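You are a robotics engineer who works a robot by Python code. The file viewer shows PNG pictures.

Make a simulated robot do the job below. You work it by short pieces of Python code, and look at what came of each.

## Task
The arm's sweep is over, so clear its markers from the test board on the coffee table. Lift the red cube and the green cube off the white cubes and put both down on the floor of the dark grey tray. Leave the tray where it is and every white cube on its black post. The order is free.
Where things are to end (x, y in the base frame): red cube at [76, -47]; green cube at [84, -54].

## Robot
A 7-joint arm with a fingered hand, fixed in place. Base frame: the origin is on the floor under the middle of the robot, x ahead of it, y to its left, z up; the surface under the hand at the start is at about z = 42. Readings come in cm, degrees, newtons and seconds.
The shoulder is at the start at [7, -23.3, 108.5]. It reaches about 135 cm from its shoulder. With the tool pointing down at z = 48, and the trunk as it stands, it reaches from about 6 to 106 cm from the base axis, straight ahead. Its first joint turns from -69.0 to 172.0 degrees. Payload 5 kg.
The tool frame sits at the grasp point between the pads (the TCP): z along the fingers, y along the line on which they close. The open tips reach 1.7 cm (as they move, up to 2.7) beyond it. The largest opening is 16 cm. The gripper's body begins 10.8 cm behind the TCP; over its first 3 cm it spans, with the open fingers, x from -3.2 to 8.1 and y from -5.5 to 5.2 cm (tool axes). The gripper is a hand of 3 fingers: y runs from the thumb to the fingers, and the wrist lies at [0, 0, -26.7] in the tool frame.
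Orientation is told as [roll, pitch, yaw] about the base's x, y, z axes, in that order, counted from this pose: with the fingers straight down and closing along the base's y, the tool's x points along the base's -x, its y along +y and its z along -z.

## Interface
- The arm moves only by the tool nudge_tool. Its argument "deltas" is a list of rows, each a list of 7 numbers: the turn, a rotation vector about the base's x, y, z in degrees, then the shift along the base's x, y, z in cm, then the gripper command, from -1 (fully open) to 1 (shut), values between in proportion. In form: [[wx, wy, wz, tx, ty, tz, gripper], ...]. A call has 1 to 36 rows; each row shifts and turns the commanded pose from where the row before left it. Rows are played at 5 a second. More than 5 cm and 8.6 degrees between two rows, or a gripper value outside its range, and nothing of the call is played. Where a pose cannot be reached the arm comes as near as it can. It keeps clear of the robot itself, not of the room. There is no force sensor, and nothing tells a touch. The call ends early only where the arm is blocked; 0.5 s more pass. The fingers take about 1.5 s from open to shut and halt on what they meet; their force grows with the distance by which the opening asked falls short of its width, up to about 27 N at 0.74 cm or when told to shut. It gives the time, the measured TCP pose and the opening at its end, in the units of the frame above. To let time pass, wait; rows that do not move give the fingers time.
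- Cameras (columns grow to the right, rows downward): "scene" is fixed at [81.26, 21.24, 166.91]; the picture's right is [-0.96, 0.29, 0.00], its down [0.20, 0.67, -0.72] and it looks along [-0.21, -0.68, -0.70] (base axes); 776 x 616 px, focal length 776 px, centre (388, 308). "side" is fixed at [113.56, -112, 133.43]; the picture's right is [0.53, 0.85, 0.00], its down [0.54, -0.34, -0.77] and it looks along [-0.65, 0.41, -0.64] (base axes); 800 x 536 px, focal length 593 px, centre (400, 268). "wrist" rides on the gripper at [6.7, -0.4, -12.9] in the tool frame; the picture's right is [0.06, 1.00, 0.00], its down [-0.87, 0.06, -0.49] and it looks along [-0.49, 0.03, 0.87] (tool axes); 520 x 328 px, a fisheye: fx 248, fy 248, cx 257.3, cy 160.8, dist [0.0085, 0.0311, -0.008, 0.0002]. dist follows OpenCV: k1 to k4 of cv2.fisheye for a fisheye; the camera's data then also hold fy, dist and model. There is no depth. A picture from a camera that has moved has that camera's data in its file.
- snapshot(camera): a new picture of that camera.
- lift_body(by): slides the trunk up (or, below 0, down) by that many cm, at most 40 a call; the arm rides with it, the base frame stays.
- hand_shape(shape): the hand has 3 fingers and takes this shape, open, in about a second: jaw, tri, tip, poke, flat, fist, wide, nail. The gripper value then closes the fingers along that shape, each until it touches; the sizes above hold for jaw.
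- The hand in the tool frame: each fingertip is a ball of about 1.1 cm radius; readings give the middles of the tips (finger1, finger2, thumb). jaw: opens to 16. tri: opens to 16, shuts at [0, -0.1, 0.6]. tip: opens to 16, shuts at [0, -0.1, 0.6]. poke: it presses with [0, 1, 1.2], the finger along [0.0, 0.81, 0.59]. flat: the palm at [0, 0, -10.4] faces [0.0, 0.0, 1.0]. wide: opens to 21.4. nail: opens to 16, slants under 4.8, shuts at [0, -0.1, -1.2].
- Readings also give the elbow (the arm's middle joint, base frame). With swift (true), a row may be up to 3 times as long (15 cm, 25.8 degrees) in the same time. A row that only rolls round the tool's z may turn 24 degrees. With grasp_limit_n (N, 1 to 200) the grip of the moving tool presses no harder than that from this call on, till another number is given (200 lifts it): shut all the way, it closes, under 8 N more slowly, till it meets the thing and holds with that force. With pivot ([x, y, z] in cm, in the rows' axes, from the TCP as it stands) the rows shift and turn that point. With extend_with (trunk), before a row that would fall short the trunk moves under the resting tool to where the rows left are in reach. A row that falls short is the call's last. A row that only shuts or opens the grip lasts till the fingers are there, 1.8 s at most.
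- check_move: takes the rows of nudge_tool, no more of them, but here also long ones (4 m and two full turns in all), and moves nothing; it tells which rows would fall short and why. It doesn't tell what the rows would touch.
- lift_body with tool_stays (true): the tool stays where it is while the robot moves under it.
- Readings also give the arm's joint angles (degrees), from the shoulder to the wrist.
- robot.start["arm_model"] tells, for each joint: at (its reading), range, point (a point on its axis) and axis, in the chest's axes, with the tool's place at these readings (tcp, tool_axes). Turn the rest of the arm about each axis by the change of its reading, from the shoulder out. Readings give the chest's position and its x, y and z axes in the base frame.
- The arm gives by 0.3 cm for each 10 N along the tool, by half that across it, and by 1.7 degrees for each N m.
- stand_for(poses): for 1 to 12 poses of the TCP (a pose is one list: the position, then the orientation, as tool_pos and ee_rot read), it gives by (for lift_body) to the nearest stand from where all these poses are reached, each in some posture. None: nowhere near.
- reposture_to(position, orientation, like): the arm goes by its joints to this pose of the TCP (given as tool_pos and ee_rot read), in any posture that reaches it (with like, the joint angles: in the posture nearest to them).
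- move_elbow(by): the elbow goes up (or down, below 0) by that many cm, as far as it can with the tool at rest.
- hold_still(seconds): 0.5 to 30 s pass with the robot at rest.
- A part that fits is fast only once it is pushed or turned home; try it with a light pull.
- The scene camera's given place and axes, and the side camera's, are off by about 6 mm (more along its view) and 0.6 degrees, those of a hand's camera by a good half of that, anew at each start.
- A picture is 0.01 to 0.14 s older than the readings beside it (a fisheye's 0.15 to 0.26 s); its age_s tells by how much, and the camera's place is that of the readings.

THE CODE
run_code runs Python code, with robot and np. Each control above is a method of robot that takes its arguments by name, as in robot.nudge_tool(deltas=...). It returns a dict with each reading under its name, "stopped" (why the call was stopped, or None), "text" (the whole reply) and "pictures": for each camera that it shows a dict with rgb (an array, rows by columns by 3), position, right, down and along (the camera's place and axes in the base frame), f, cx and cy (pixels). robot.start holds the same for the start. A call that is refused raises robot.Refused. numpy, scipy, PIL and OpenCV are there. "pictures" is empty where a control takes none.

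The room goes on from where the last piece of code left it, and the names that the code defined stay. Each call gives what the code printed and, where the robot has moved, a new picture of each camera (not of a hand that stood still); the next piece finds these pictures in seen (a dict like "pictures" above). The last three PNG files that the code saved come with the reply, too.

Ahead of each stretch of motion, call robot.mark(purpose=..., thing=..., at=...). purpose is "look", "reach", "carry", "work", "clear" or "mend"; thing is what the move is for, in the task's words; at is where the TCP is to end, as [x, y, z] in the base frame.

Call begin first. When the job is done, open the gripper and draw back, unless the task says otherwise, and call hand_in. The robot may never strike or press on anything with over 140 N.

Request:
begin()

```text
The code runs in /workdir/runs/start0.
time_s: 0.0
tool_pos: [42.45, -54.92, 97.43]
ee_rot: [0.1, 0.1, 0.0]
grip_width: 15.99
shape: jaw
fingertips: [[1.49, 9.04, 0.64], [-1.5, 8.96, 0.71], [0.05, -9.22, 0.49]]
joint angles: [16.4, 121.2, -3.3, 132.2, -79.4, 31.6, 39.7]
elbow: [2.58, -71.2, 137.43]
trunk travel left (down, up): [-47.5, 46.5]
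chest position: [0.15, -0.57, 108.45]
chest axes: [[1.0, 0.0004, -0.0015], [-0.0004, 1.0, 0.0056], [0.0015, -0.0056, 1.0]]
at 0 s; pictures: scene, wrist, side
```

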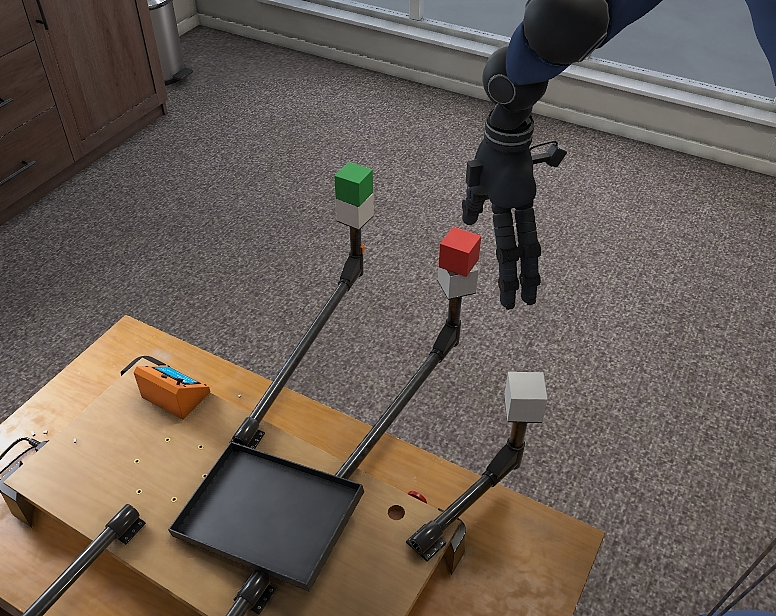

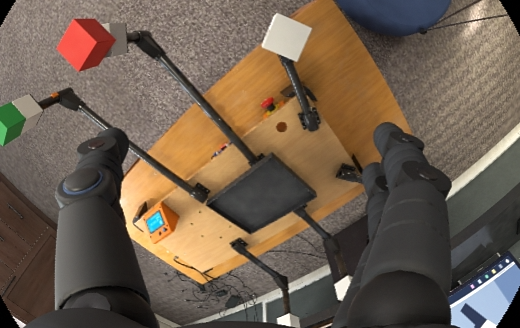

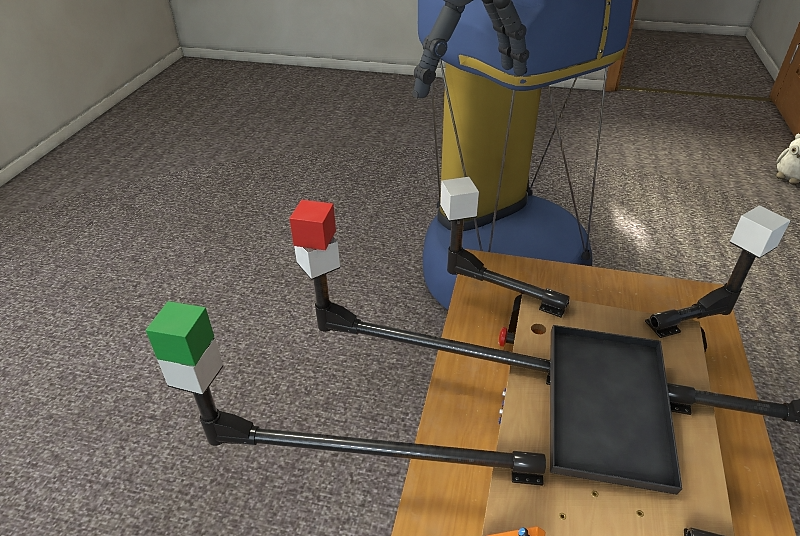

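```python
from PIL import Image
import cv2
S=robot.start
print(S.keys())
P=S['pictures']
for k,v in P.items():
    print(k,{a:(b if a!='rgb' else b.shape) for a,b in v.items()})
print(S['arm_model'])
def crop(pic,box,sc,name):
    im=Image.fromarray(pic['rgb']).crop(box)
    im=im.resize((im.width*sc,im.height*sc),Image.BICUBIC)
    im.save(name)
crop(P['scene'],(320,150,500,330),6,'a.png')
crop(P['side'],(130,180,360,420),5,'b.png')
crop(P['wrist'],(0,0,180,160),6,'c.png')
```

```text
dict_keys(['stopped', 'text', 'time_s', 'tool_pos', 'ee_rot', 'grip_width', 'shape', 'fingertips', 'joint angles', 'elbow', 'trunk travel left (down, up)', 'chest position', 'chest axes', 'pictures', 'arm_model'])
scene {'position': array([ 81.26,  21.24, 166.91]), 'right': array([-0.9572,  0.2893,  0.    ]), 'down': array([ 0.2021,  0.6689, -0.7154]), 'along': array([-0.2069, -0.6848, -0.6987]), 'f': 775.5, 'cx': 388.0, 'cy': 308.0, 'age_s': 0.108, 'rgb': (616, 776, 3)}
wrist {'position': array([ 35.75, -55.39, 110.35]), 'right': array([-0.0637,  0.998 ,  0.0023]), 'down': array([0.8694, 0.0544, 0.4911]), 'along': array([ 0.4899,  0.0333, -0.8711]), 'f': 248.0, 'cx': 257.3, 'cy': 160.8, 'fy': 248.0, 'dist': array([ 0.0085,  0.0311, -0.008 ,  0.0002]), 'model': 'fisheye', 'age_s': 0.175, 'rgb': (328, 520, 3)}
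side {'position': array([ 113.56, -112.  ,  133.43]), 'right': array([0.5301, 0.8479, 0.    ]), 'down': array([ 0.5414, -0.3385, -0.7696]), 'along': array([-0.6526,  0.408 , -0.6385]), 'f': 592.7, 'cx': 400.0, 'cy': 268.0, 'age_s': 0.117, 'rgb': (536, 800, 3)}
{'at': [16.45, 121.24, -3.25, 132.23, -79.36, 31.59, 39.69], 'range': [[-66.0, 170.0], [-23.0, 147.0], [-147.0, 147.0], [2.0, 144.0], [-84.0, 84.0], [-115.0, 115.0], [-172.0, 172.0]], 'point': [[6.84, -13.92, 0.14], [6.84, -22.71, 0.19], [4.35, -37.07, 8.65], [2.21, -70.68, 29.28], [38.96, -49.72, 24.44], [42.13, -53.6, 16.45], [42.14, -53.65, 10.95]], 'axis': [[0.0, -1.0, 0.0056], [-0.9587, -0.0016, -0.2845], [-0.1476, -0.8522, 0.502], [-0.1884, 0.5225, 0.8316], [0.5433, -0.6499, 0.5314], [0.7693, 0.6389, -0.0051], [0.0018, -0.0102, -0.9999]], 'slides': [False, False, False, False, False, False, False], 'tcp': [42.18, -53.87, -10.22], 'tool_axes': [[-1.0, -0.0004, -0.0018], [-0.0004, 0.9999, -0.0102], [0.0018, -0.0102, -0.9999]]}
at 0 s; pictures: a.png, b.png, c.png
```

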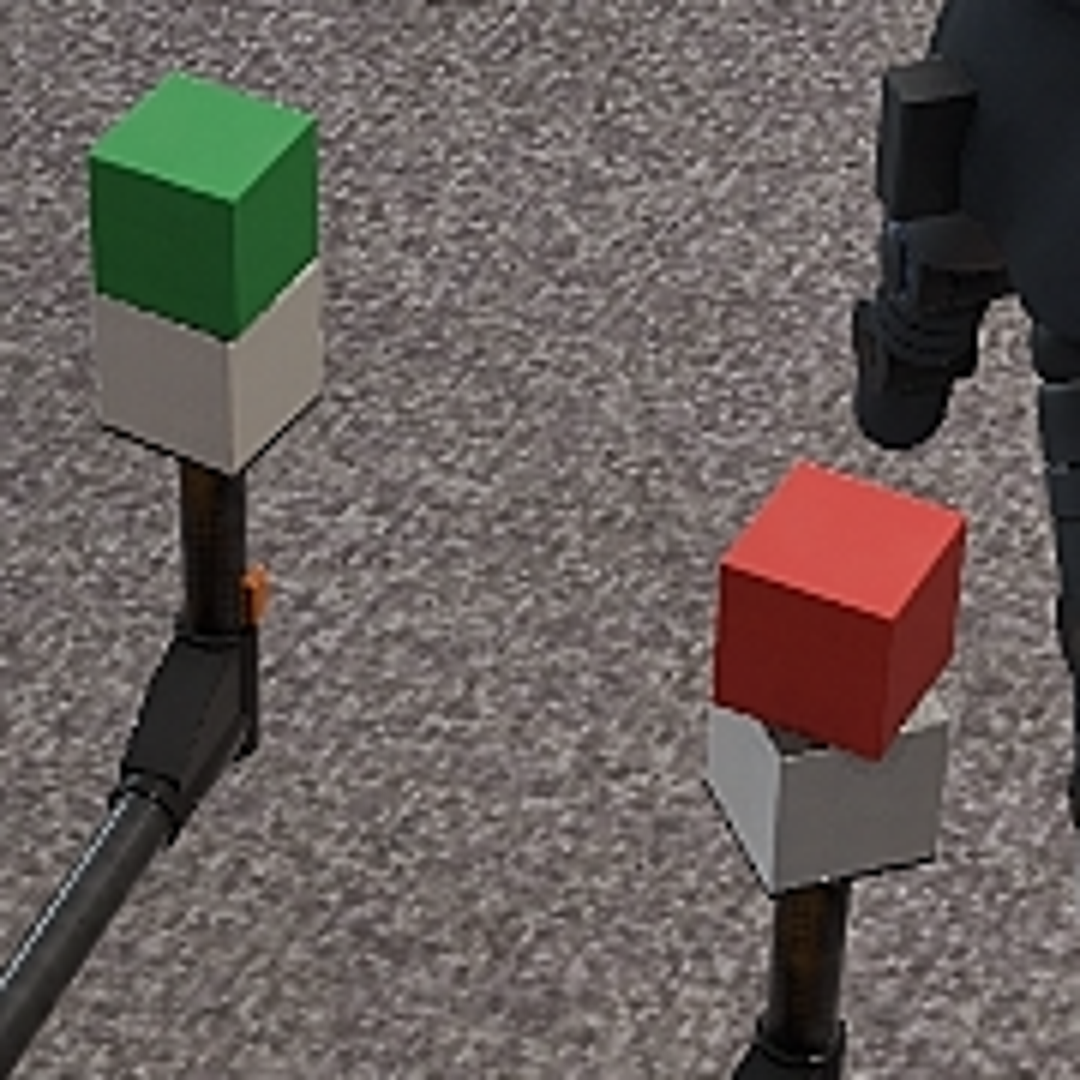

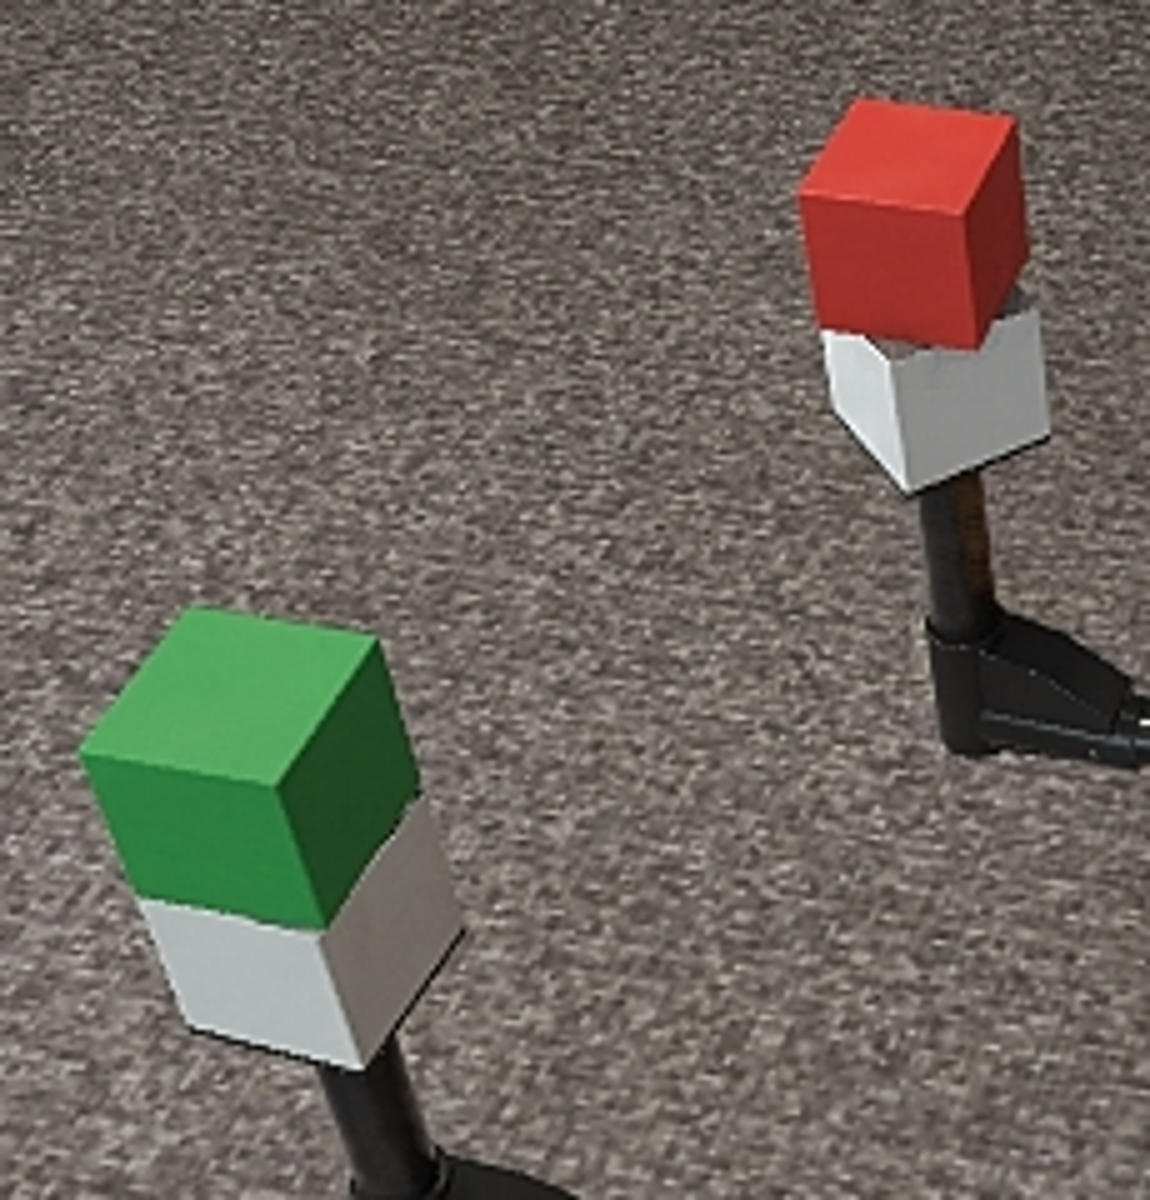

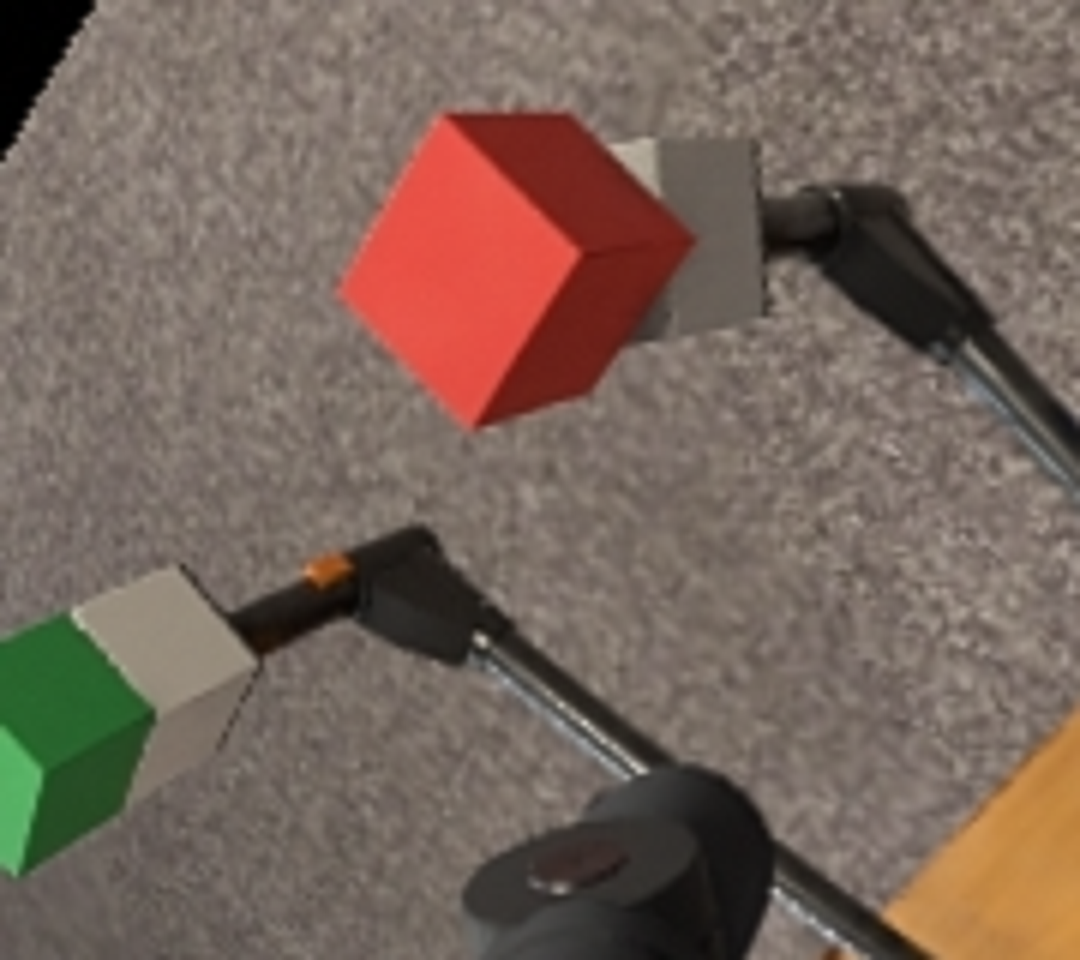

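```python
from scipy.optimize import least_squares
from scipy.spatial.transform import Rotation as Rot
def proj(pic,X):
    X=np.atleast_2d(X)-pic['position']
    c=np.stack([X@pic['right'],X@pic['down'],X@pic['along']],1)
    if pic.get('model')=='fisheye':
        r=np.hypot(c[:,0],c[:,1]); th=np.arctan2(r,c[:,2]); k=pic['dist']
        td=th*(1+k[0]*th**2+k[1]*th**4+k[2]*th**6+k[3]*th**8)
        return np.stack([pic['cx']+pic['f']*td*c[:,0]/r,pic['cy']+pic['fy']*td*c[:,1]/r],1)
    return np.stack([pic['cx']+pic['f']*c[:,0]/c[:,2],pic['cy']+pic['f']*c[:,1]/c[:,2]],1)
def ray(pic,uv):
    x=(uv[0]-pic['cx'])/pic['f']; y=(uv[1]-pic['cy'])/pic.get('fy',pic['f'])
    if pic.get('model')=='fisheye':
        td=np.hypot(x,y); k=pic['dist']; th=td
        for _ in range(30): th=td/(1+k[0]*th**2+k[1]*th**4+k[2]*th**6+k[3]*th**8)
        c=np.array([np.sin(th)*x/td,np.sin(th)*y/td,np.cos(th)])
    else: c=np.array([x,y,1.])
    d=c[0]*pic['right']+c[1]*pic['down']+c[2]*pic['along']
    return d/np.linalg.norm(d)
def tri(obs):
    A=np.zeros((3,3));b=np.zeros(3)
    for pic,uv in obs:
        d=ray(pic,uv);M=np.eye(3)-np.outer(d,d);A+=M;b+=M@pic['position']
    X=np.linalg.solve(A,b)
    return X,[round(float(np.linalg.norm(np.cross(X-p['position'],ray(p,uv)))),2) for p,uv in obs]
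def un(p,o,s): return np.array(p)/s+np.array(o)
sc=lambda p:un(p,(320,150),6); sd=lambda p:un(p,(130,180),5); wr=lambda p:un(p,(0,0),6)
# green: scene corners
gs=[(176,72),(318,120),(235,201),(89,154)]
gd=[(194,606),(377,637),(276,786),(80,750)]
rs=[(805,461),(966,518),(892,618),(722,561)]
rd=[(859,98),(1016,117),(963,213),(800,193)]
for n,a,b in (('g',gs,gd),('r',rs,rd)):
    print(n,tri([(P['scene'],sc(np.mean(a,0))),(P['side'],sd(np.mean(b,0)))]))
    for sh in range(4):
        print(sh,[ (np.round(t[0],1).tolist(),t[1][0]) for t in [tri([(P['scene'],sc(a[i])),(P['side'],sd(b[(i+sh)%4]))]) for i in range(4)]])
print(tri([(P['scene'],sc(np.mean(rs,0))),(P['side'],sd(np.mean(rd,0))),(P['wrist'],wr(np.mean([(445,115),(582,254),(474,431),(339,292)],0)))]))
crop(P['scene'],(150,410,400,616),5,'a.png')
crop(P['side'],(500,290,720,520),5,'b.png')
crop(P['wrist'],(180,130,360,260),6,'c.png')
```

```text
g (array([  49.43094052, -107.1393705 ,   76.81189101]), [0.45, 0.45])
0 [([50.1, -107.2, 80.1], 0.96), ([47.4, -103.6, 77.5], 1.39), ([48.8, -107.0, 73.4], 0.24), ([51.7, -110.4, 76.5], 2.38)]
1 [([51.8, -104.0, 80.6], 0.82), ([46.8, -107.5, 74.1], 2.17), ([46.8, -110.6, 72.8], 1.86), ([52.3, -106.5, 79.7], 2.84)]
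2 [([51.3, -107.7, 77.4], 1.53), ([44.6, -111.3, 73.3], 0.09), ([47.6, -106.4, 76.4], 2.37), ([53.9, -103.5, 80.1], 1.06)]
3 [([49.4, -111.1, 76.8], 0.43), ([45.5, -107.0, 76.8], 0.49), ([49.4, -103.1, 76.9], 0.47), ([53.5, -107.1, 76.9], 0.42)]
r (array([ 36.21877079, -80.61779127,  77.04449184]), [0.56, 0.56])
0 [([36.9, -82.1, 79.7], 1.09), ([34.9, -77.1, 78.3], 1.25), ([35.5, -79.0, 74.3], 0.1), ([38.0, -84.1, 76.0], 2.48)]
1 [([39.2, -78.8, 80.8], 0.71), ([34.1, -79.5, 75.5], 1.99), ([32.9, -82.6, 73.0], 1.93), ([38.7, -81.6, 78.8], 3.02)]
2 [([38.6, -81.1, 78.2], 1.4), ([31.3, -83.2, 74.1], 0.0), ([33.8, -80.1, 76.0], 2.52), ([40.8, -78.3, 79.8], 1.18)]
3 [([36.1, -84.6, 77.0], 0.5), ([32.3, -80.6, 77.1], 0.64), ([36.3, -76.6, 77.2], 0.58), ([40.2, -80.6, 77.1], 0.54)]
(array([ 36.3769465 , -81.01650189,  77.45542659]), [1.02, 0.29, 0.86])
at 0 s; pictures: a.png, b.png, c.png
```

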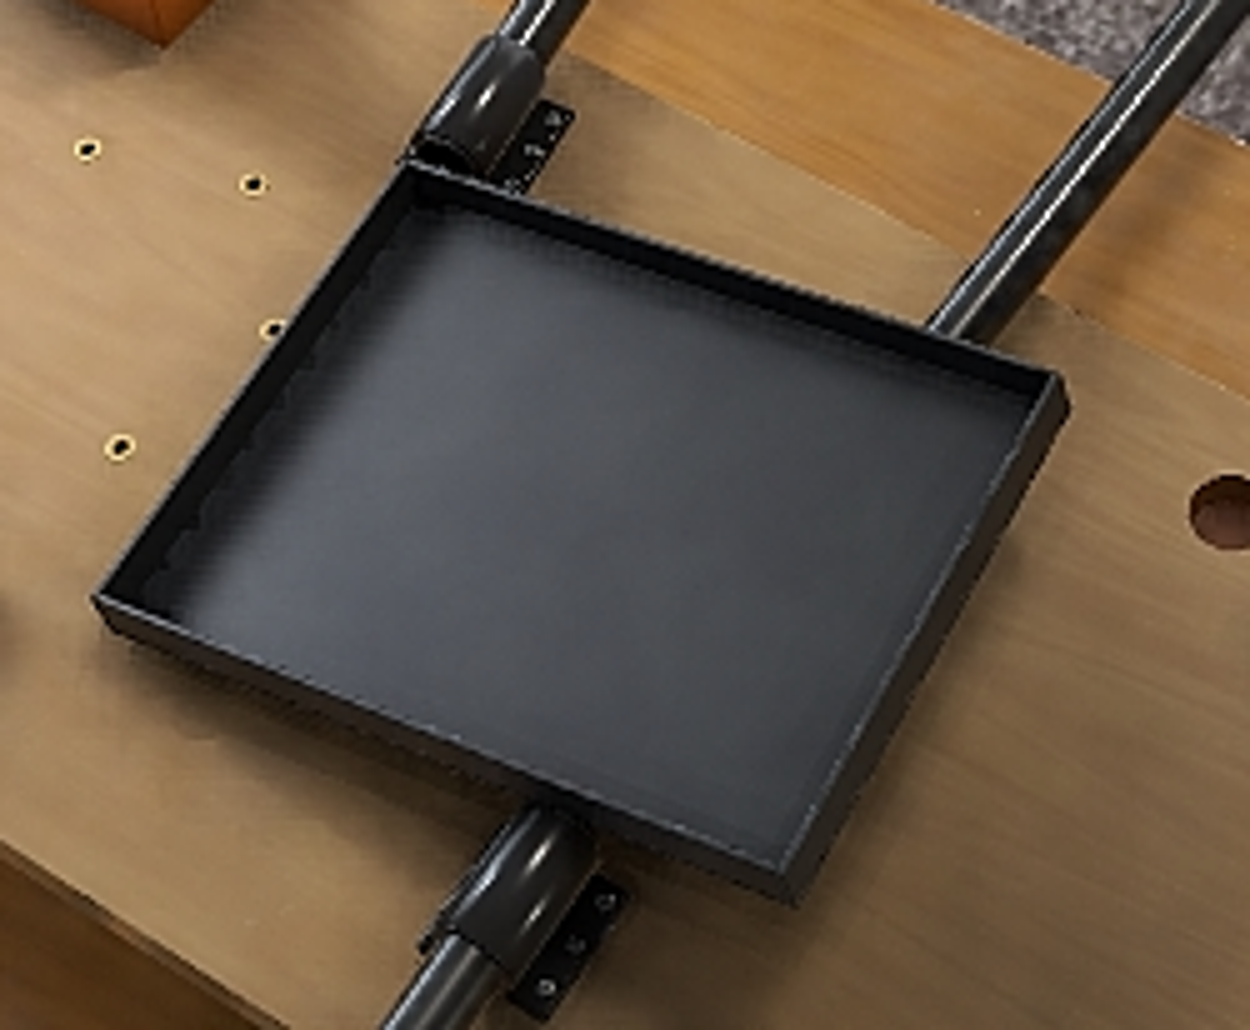

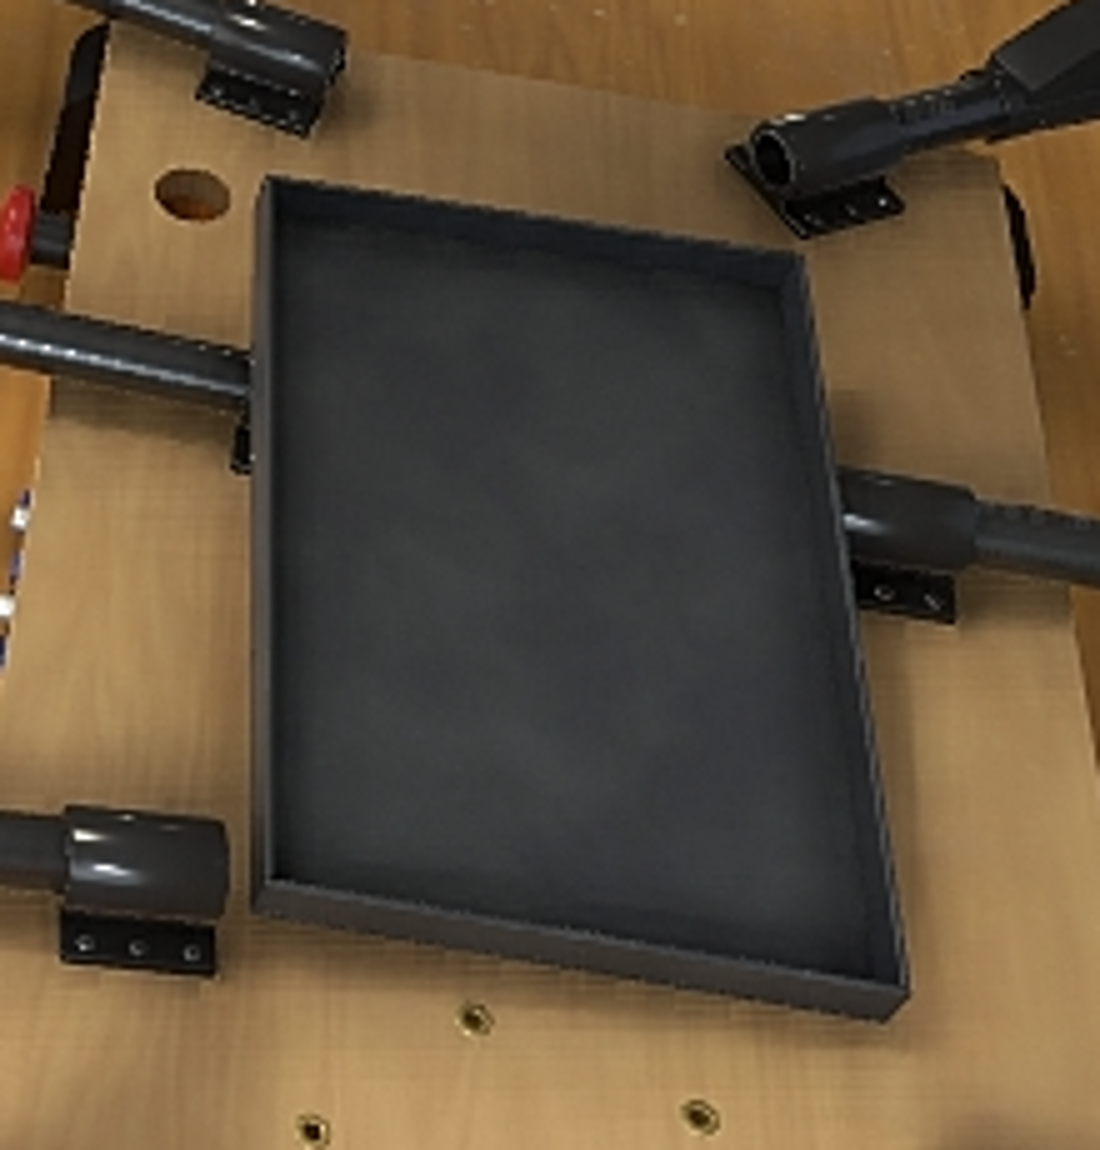

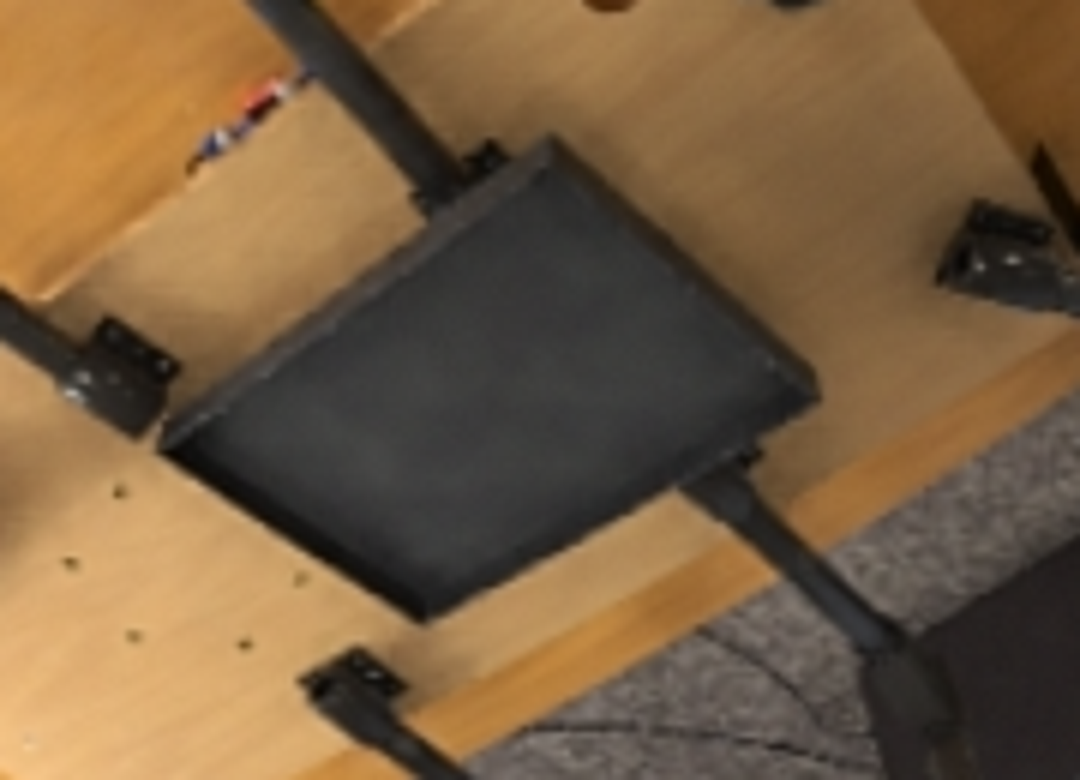

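```python
crop(P['scene'],(440,170,570,440),5,'a.png')
crop(P['side'],(400,0,560,240),5,'b.png')
crop(P['wrist'],(240,0,360,140),7,'c.png')
s2=lambda p:un(p,(150,410),5); d2=lambda p:un(p,(500,290),5); w2=lambda p:un(p,(180,130),6)
T={'A':((413,160),(268,880),(159,453)),'B':((1058,372),(268,177),(551,165)),'C':((785,872),(803,256),(817,399)),'D':((92,598),(908,988),(425,622))}
for k,(a,b,c) in T.items():
    print(k,tri([(P['scene'],s2(a)),(P['side'],d2(b))]),tri([(P['scene'],s2(a)),(P['side'],d2(b)),(P['wrist'],w2(c))]))
for a,b in (((112,632),(887,1022)),((273,329),(474,1018)),((253,184),(312,1130)),((120,447),(699,1115))):
    print(tri([(P['scene'],s2(a)),(P['side'],d2(b))]))
```

```text
A (array([ 83.77955159, -65.74144883,  53.00339572]), [0.24, 0.24]) (array([ 83.91530198, -66.45106213,  53.34837524]), [0.86, 0.44, 1.05])
B (array([ 64.45548489, -48.21033929,  56.99867521]), [0.45, 0.45]) (array([ 64.56760867, -48.90137961,  56.9524646 ]), [0.8, 0.66, 0.94])
C (array([ 76.84744868, -34.20434367,  56.24776154]), [0.38, 0.38]) (array([ 76.93982712, -34.93526677,  55.96043157]), [0.7, 0.78, 1.02])
D (array([ 96.36195258, -51.81240598,  52.43608743]), [0.36, 0.36]) (array([ 96.40243484, -52.54537761,  52.35480745]), [0.75, 0.66, 1.0])
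(array([ 96.21139767, -51.70354149,  50.28973033]), [0.29, 0.29])
(array([ 89.57296812, -62.08714019,  50.20192321]), [0.35, 0.35])
(array([ 89.511005  , -68.64272821,  50.04685123]), [0.33, 0.33])
(array([ 95.23243903, -58.77790243,  50.22856317]), [0.32, 0.32])
at 0 s; pictures: a.png, b.png, c.png
```

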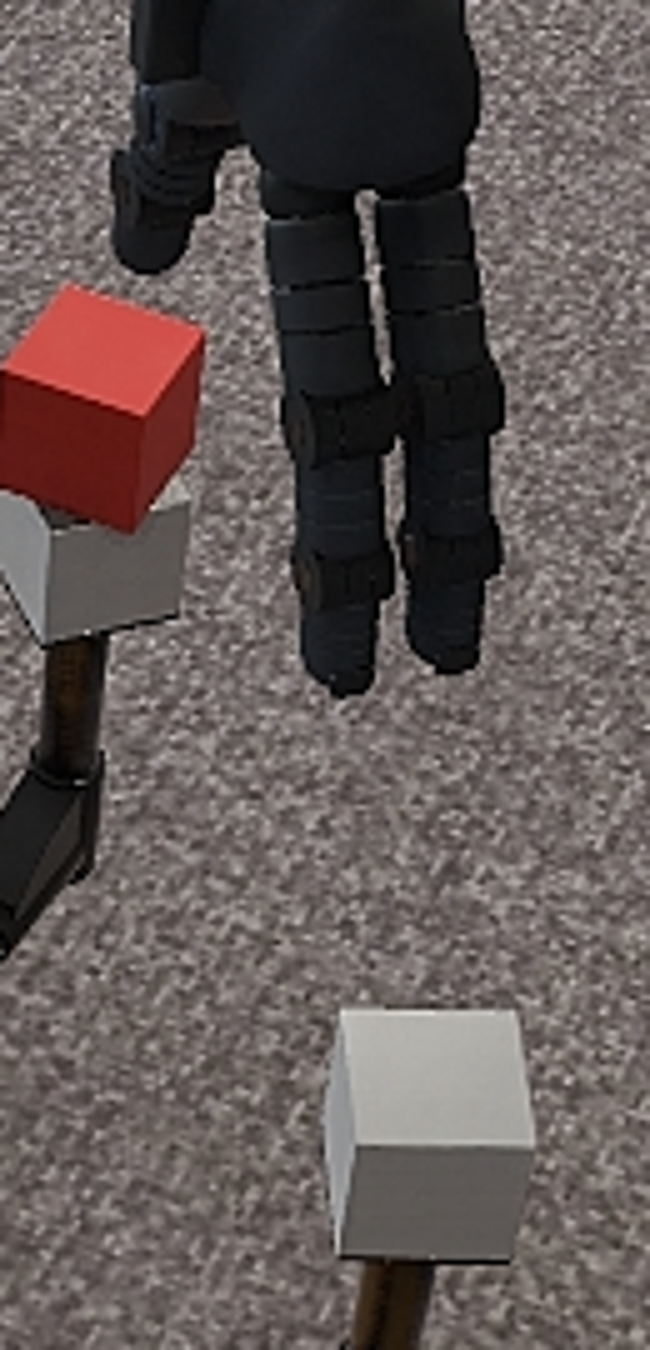

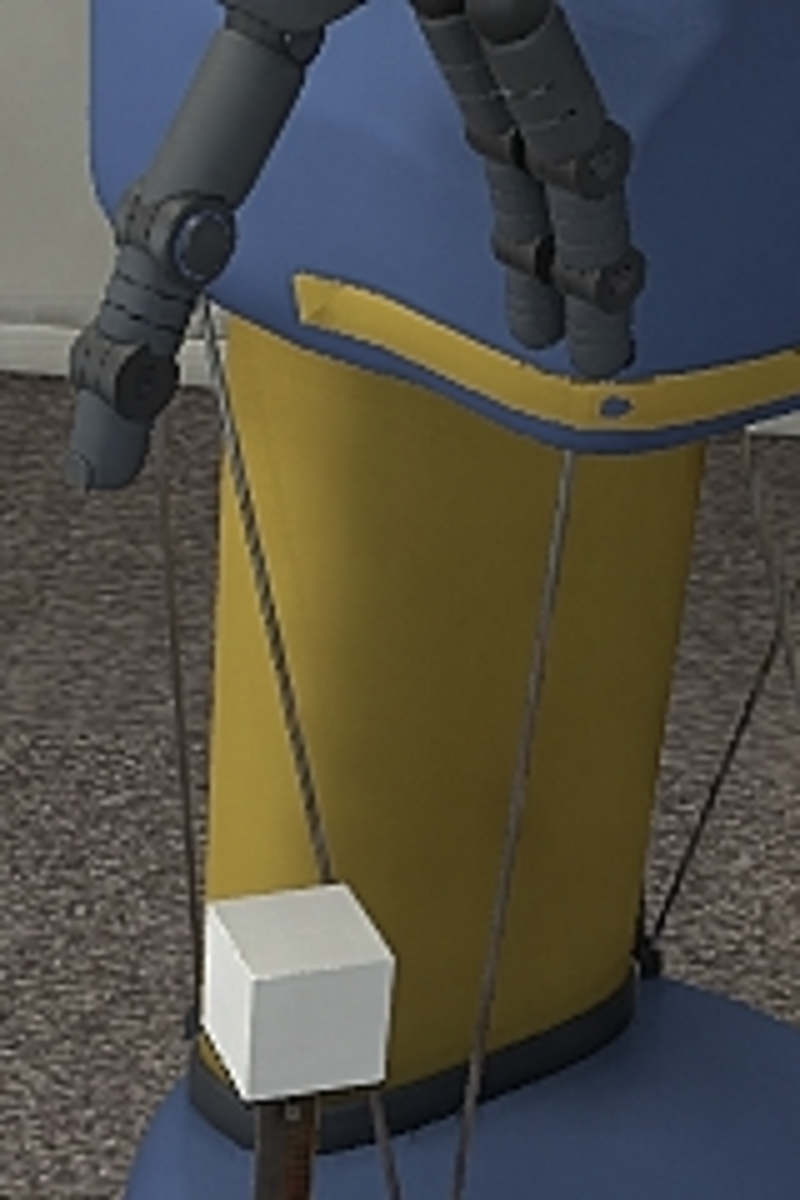

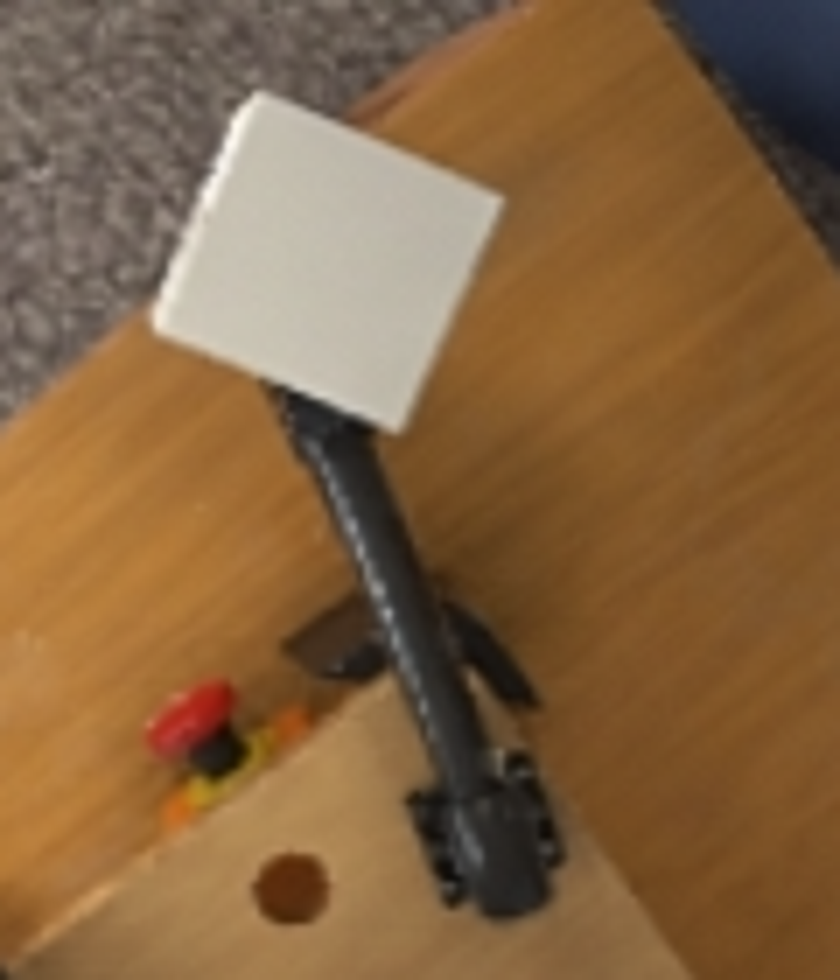

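```python
R0=np.diag([-1.,1,-1])
def toolR(e): return Rot.from_euler('xyz',e,degrees=True).as_matrix()@R0
def adj(pic,d):
    q=dict(pic); Rm=Rot.from_rotvec(np.radians(d[3:6])).as_matrix()
    q['position']=pic['position']+d[:3]
    for k in ('right','down','along'): q[k]=Rm@pic[k]
    return q
s3=lambda p:un(p,(440,170),5); d3=lambda p:un(p,(400,0),5); w3=lambda p:un(p,(240,0),7)
OFF=-0.5
tips=np.array(S['tool_pos'])+np.array(S['fingertips'])@toolR(S['ee_rot']).T
def cube(c,yaw,s):
    # c: centre of top; corners 0..3 top, 4..7 bottom, at yaw+45+90k
    a=np.radians(yaw+45+90*np.arange(4)); r=s/np.sqrt(2)
    t=np.stack([c[0]+r*np.cos(a),c[1]+r*np.sin(a),np.full(4,c[2])],1)
    return np.vstack([t,t-[0,0,s]])
# yaw 45: corner0=+y,1=-x,2=-y,3=+x
obs=[]
for i,p in zip((2,1,0,3,7,4,5),gs+[(96,293),(233,342),(317,259)]): obs.append(('scene','g',i,sc(p)))
for i,p in zip((1,0,3,2,6,7,4),gd+[(140,897),(325,932),(420,790)]): obs.append(('side','g',i,sd(p)))
for i,p in zip((2,1,0,3,7,4,5),rs+[(714,702),(879,760),(955,657)]): obs.append(('scene','r',i,sc(p)))
for i,p in zip((1,0,3,2,6,7,4),rd+[(820,328),(978,350),(1030,255)]): obs.append(('side','r',i,sd(p)))
for i,p in zip((1,0,3,2,5,4,7),[(445,115),(582,254),(474,431),(339,292),(571,114),(696,241),(590,393)]): obs.append(('wrist','r',i,wr(p)))
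for i,p in zip((0,4,3,5),[(44,770),(156,713),(19,877),(70,612)]): obs.append(('wrist','g',i,wr(p)))
free={}
for k,(a,b,c) in T.items(): free[k]=[('scene',s2(a)),('side',d2(b)),('wrist',w2(c))]
free['Db']=[('scene',s2((112,632))),('side',d2((887,1022)))]
free['i1']=[('scene',s2((273,329))),('side',d2((474,1018)))]
free['i2']=[('scene',s2((253,184))),('side',d2((312,1130))),('wrist',w2((120,491)))]
free['i3']=[('scene',s2((120,447))),('side',d2((699,1115))),('wrist',w2((300,579)))]
free['w1']=[('scene',s3((341,1010))),('side',d3((207,902)))]
free['w1']=[('scene',s3((341,1010))),('side',d3((252,978))),('wrist',w3((160,328)))]
free['w2']=[('scene',s3((517,1011))),('side',d3((207,902))),('wrist',w3((260,92)))]
free['w3']=[('scene',s3((535,1147))),('side',d3((343,882))),('wrist',w3((505,200)))]
free['w4']=[('scene',s3((357,1145))),('side',d3((395,957))),('wrist',w3((402,434)))]
free['hole']=[('scene',s2((1232,512))),('side',d2((192,195))),('wrist',w3((291,888)))]
fk=list(free)
known=[('scene',tips[2],s3((150,237))),('scene',tips[1],s3((338,660))),('scene',tips[0],s3((443,640))),
       ('side',tips[2],d3((105,452))),('side',tips[0],d3((533,318))),('side',tips[1],d3((602,347)))]
names=['scene','side','wrist']
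def unpack(x):
    C={n:adj(P[n],x[6*i:6*i+6]) for i,n in enumerate(names)}
    cu={'g':cube(x[18:21],x[21],x[26]),'r':cube(x[22:25],x[25],x[26])}
    F={k:x[27+3*i:30+3*i] for i,k in enumerate(fk)}
    return C,cu,F
def res(x):
    C,cu,F=unpack(x); r=[]
    for n,o,i,uv in obs: r+=list((proj(C[n],cu[o][i])[0]-uv-OFF)/0.5)
    for k in fk:
        for n,uv in free[k]: r+=list((proj(C[n],F[k])[0]-uv-OFF)/0.6)
    for n,X,uv in known: r+=list((proj(C[n],X)[0]-uv-OFF)/1.0)
    for i,n in enumerate(names):
        s=0.6 if n=='wrist' else 1
        r+=list(x[6*i:6*i+3]/(0.5*s))+list(x[6*i+3:6*i+6]/(0.4*s))
    return np.array(r)
x0=np.concatenate([np.zeros(18),[49.4,-107.1,76.8,45,36.2,-80.6,77,45,5.7]]+[tri([(P[n],uv) for n,uv in free[k]])[0] for k in fk])
for OFF in (0,-0.5):
    sol=least_squares(res,x0,loss='soft_l1'); x=sol.x
    np.set_printoptions(precision=2,suppress=True,linewidth=150)
    print(OFF,sol.cost,np.abs(sol.fun).max()); print(x[:18].reshape(3,6)); print(x[18:27])
    C,cu,F=unpack(x); print(F)
print(np.sqrt(np.diag(np.linalg.inv(sol.jac.T@sol.jac)))[18:30])
print(sol.fun)
```

```text
0 22.464683457828542 2.705753508225939
[[-0.56 -0.33  0.37 -0.31  0.37  0.29]
 [-0.01 -0.08 -0.01 -0.54  0.33 -0.11]
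 [-0.17  0.28  0.07  0.31  0.29 -0.03]]
[  49.3  -107.78   77.86   44.35   35.97  -81.42   77.9    44.78    5.63]
{'A': array([ 83.34, -66.91,  53.38]), 'B': array([ 63.94, -49.35,  57.24]), 'C': array([ 76.26, -35.42,  56.12]), 'D': array([ 95.78, -53.01,  52.39]), 'Db': array([ 95.65, -52.92,  50.28]), 'i1': array([ 89.02, -63.28,  50.41]), 'i2': array([ 88.96, -69.82,  50.35]), 'i3': array([ 94.67, -59.99,  50.35]), 'w1': array([ 37.51, -53.85,  72.01]), 'w2': array([ 32.14, -52.13,  72.1 ]), 'w3': array([ 33.93, -46.75,  72.1 ]), 'w4': array([ 39.33, -48.43,  72.07]), 'hole': array([ 58.56, -46.8 ,  50.22])}
-0.5 22.256642160257393 2.6953307485916866
[[-0.52 -0.32  0.36 -0.27  0.39  0.25]
 [-0.02 -0.09 -0.04 -0.55  0.31 -0.17]
 [-0.16  0.32  0.09  0.37  0.21  0.01]]
[  49.27 -107.78   77.88   44.31   35.96  -81.42   77.92   44.76    5.63]
{'A': array([ 83.33, -66.94,  53.37]), 'B': array([ 63.93, -49.37,  57.24]), 'C': array([ 76.26, -35.44,  56.1 ]), 'D': array([ 95.78, -53.04,  52.37]), 'Db': array([ 95.65, -52.96,  50.26]), 'i1': array([ 89.01, -63.31,  50.4 ]), 'i2': array([ 88.95, -69.85,  50.34]), 'i3': array([ 94.67, -60.03,  50.33]), 'w1': array([ 37.5 , -53.85,  72.02]), 'w2': array([ 32.14, -52.13,  72.11]), 'w3': array([ 33.92, -46.75,  72.1 ]), 'w4': array([ 39.33, -48.43,  72.07]), 'hole': array([ 58.55, -46.81,  50.21])}
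[0.21 0.24 0.22 0.46 0.16 0.16 0.16 0.4  0.03 0.24 0.25 0.27]
[-0.16  0.59 -0.19 -0.18 -0.74  0.62 -0.1   0.36 -0.1  -0.3   1.1  -0.54  0.62 -1.   -0.37  0.97  0.67  1.07 -0.62  0.07  0.09  0.5  -0.48 -0.61
  0.03 -0.52  0.94 -2.7  -1.05  0.14  0.75 -0.48  0.06  0.6   0.2   0.28 -0.25  0.16 -0.31  0.25 -0.84 -0.05  0.05  0.41  0.12  0.49 -0.28 -0.19
 -0.46 -0.59  0.19  0.03  0.09 -0.12 -0.11 -0.76 -0.65 -0.37  0.01  0.84 -0.77 -0.24  0.37  0.   -0.02 -0.48  0.68 -0.15  0.17 -0.03  0.77  1.25
  0.47 -0.46 -0.33 -0.08 -0.75 -0.27 -1.64  0.26 -0.28 -0.51 -0.13 -0.76 -0.54  0.18 -0.07 -0.41 -0.14 -0.48 -0.74  0.2  -0.99 -0.24  0.61  0.07
  1.04 -0.05  0.29  0.33 -0.14  0.74 -0.19  0.08 -0.15 -0.09  0.32 -0.17  0.24  0.16  0.32 -0.19  0.16  0.17  0.13  0.08  0.28 -0.28  0.2   0.2
  0.34 -0.07  0.8  -0.15 -0.09  0.27 -0.04  0.61 -0.14  0.05  0.09 -0.06 -0.04 -0.16  0.56 -0.21  0.4   0.23 -0.27  0.21  0.09 -0.06 -0.03  0.09
  0.04  0.08 -0.03 -0.12 -0.03  0.11  0.26 -0.03 -0.04  0.55  0.38 -0.49  0.48 -0.83  0.03  0.37  1.83 -0.23 -0.34  0.27 -1.03 -0.64  0.72 -0.69
  0.98  0.61 -0.04 -0.18 -0.07 -1.38  0.77 -0.42 -0.53  1.07  0.29  1.54  0.86  0.04]
at 0 s; pictures: none, as the robot has not moved
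```

```python
def onz(pic,uv,z):
    d=ray(pic,uv); return pic['position']+d*(z-pic['position'][2])/d[2]
Q=np.array([F[k] for k in 'ABCD']); tc=Q.mean(0)
u=(Q[1]+Q[2]-Q[0]-Q[3]); u/=np.linalg.norm(u); v=(Q[2]+Q[3]-Q[0]-Q[1]); v/=np.linalg.norm(v)
n=np.cross(v,u); n/=np.linalg.norm(n); print('tray',tc,u,v,n,np.degrees(np.arccos(n[2])))
def tuv(X): return np.array([(X-tc)@u,(X-tc)@v,(X-tc)@n])
print('Db',tuv(F['Db']))
print('brackets',tuv(onz(C['side'],d2((845,505)),53)),tuv(onz(C['side'],d2((250,375)),53.5)))
print('inner floor corners')
for nm,pic,uv in (('B',C['side'],d2((275,222))),('C',C['side'],d2((782,292))),('A',C['scene'],s2((415,208)))):
    d=ray(pic,uv)
    print(nm,[tuv(pic['position']+d*((tc-n*h-pic['position'])@n)/(d@n)) for h in (1.6,1.9,2.2)])
print('post4',onz(C['side'],(762,217),72.1),'post5',onz(C['wrist'],(345,285),70),onz(C['wrist'],(287,320),70))
def path(p0,Ra,wps,Rb,g0,g1,vmax=4.2,rot_span=(0,1),g_span=(0,1),nmin=3):
    # smooth Bezier through control points, eased; returns rows
    from math import comb
    cp=np.array([p0]+list(wps),float); m=len(cp)-1
    t=np.linspace(0,1,600)
    B=sum(comb(m,i)*(t**i*(1-t)**(m-i))[:,None]*cp[i] for i in range(m+1))
    L=np.r_[0,np.cumsum(np.linalg.norm(np.diff(B,axis=0),axis=1))]
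    rv=Rot.from_matrix(Rb@Ra.T).as_rotvec()
    for N in range(nmin,37):
        k=np.arange(N)+0.5; w=np.minimum(1,np.minimum(k,N-k)/2.5); s=np.r_[0,np.cumsum(w)]/w.sum()
        pts=np.stack([np.interp(s*L[-1],L,B[:,j]) for j in range(3)],1)
        f=np.clip((s-rot_span[0])/(rot_span[1]-rot_span[0]),0,1); f=f*f*(3-2*f)
        gg=g0+(g1-g0)*np.clip((s-g_span[0])/(g_span[1]-g_span[0]),0,1)
        dr=np.degrees(np.diff(f)[:,None]*rv); dp=np.diff(pts,axis=0)
        if np.linalg.norm(dp,axis=1).max()<=vmax and np.linalg.norm(dr,axis=1).max()<=8: break
    return np.c_[dr,dp,gg[1:]].tolist(),pts
def pose(r): return np.array(r['tool_pos'],float),toolR(r['ee_rot'])
Rg=toolR([0,0,-45.6])
tilt=Rot.from_rotvec(np.cross([0,0,1],n)/np.linalg.norm(np.cross([0,0,1],n))*np.arccos(n[2])).as_matrix()
Rp=tilt@toolR([0,0,-42])
p0,Ra=pose(S)
rows,pts=path(p0,Ra,[[46,-85,97],[49.3,-107.8,96],[49.3,-107.8,85]],Rg,-1,-0.3,rot_span=(0,0.85))
print(len(rows)); print(pts)
print(robot.check_move(deltas=rows)['text'])
def seg(pa,Ra,pb,Rb,g): return list(np.degrees(Rot.from_matrix(Rb@Ra.T).as_rotvec()))+list(np.array(pb)-pa)+[g]
W=[(p0,Ra),([49.3,-107.8,85],Rg),([49.3,-107.8,76.5],Rg),([49.3,-107.8,85],Rg),([84,-54,70],Rp),([84,-54,56],Rp),([84,-54,70],Rp),([60,-68,90],Rg),([36,-81.4,86],Rg),([36,-81.4,76.5],Rg),([36,-81.4,86],Rg),([76,-47,72],Rp),([76,-47,58],Rp)]
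print(robot.check_move(deltas=[seg(np.array(a[0]),a[1],b[0],b[1],0) for a,b in zip(W,W[1:])])['text'])
```

```text
tray [ 79.82 -51.2   54.77] [-0.73  0.66  0.14] [ 0.66  0.75 -0.06] [ 0.14 -0.05  0.99] 8.874950024792602
Db [-13.43   9.46  -2.07]
brackets [ 4.28 10.43 -1.81] [ 6.44 -9.27 -2.76]
inner floor corners
B [array([12.38, -8.64, -1.6 ]), array([12.61, -8.57, -1.9 ]), array([12.84, -8.51, -2.2 ])]
C [array([12.64,  9.22, -1.6 ]), array([12.87,  9.35, -1.9 ]), array([13.1 ,  9.47, -2.2 ])]
A [array([-12.74,  -8.4 ,  -1.6 ]), array([-12.95,  -8.56,  -1.9 ]), array([-13.16,  -8.71,  -2.2 ])]
post4 [ 73.8  -11.54  72.1 ] post5 [101.09 -22.94  70.  ] [125.13 -37.92  70.  ]
17
[[  42.45  -54.92   97.43]
 [  42.54  -55.71   97.42]
 [  42.83  -58.08   97.38]
 [  43.3   -62.03   97.31]
 [  43.78  -65.97   97.22]
 [  44.27  -69.92   97.1 ]
 [  44.76  -73.86   96.95]
 [  45.26  -77.8    96.75]
 [  45.77  -81.74   96.48]
 [  46.28  -85.67   96.13]
 [  46.8   -89.58   95.66]
 [  47.32  -93.47   95.03]
 [  47.84  -97.32   94.15]
 [  48.35 -101.05   92.9 ]
 [  48.83 -104.51   91.02]
 [  49.2  -107.1    88.07]
 [  49.29 -107.76   85.79]
 [  49.3  -107.8    85.  ]]
every row is in reach
fingertips at the last pose, as now bent (base frame): [[54.6, -100.4, 84.5], [56.7, -102.5, 84.5], [42.6, -114.2, 84.7]]
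would fall short: row 5, 6 (row 5: joint 1, 2 at its end (1 is at the shoulder); short by 6.0 cm and 0.0 degrees; another posture of the arm reaches the last pose; with extend_with the robot looks for a place from which the rows are in reach)
fingertips at the last pose, as now bent (base frame): [[80.7, -39.2, 57.2], [82.9, -41.2, 56.7], [69.7, -53.8, 58.2]]
at 0 s; pictures: scene, wrist, side
```

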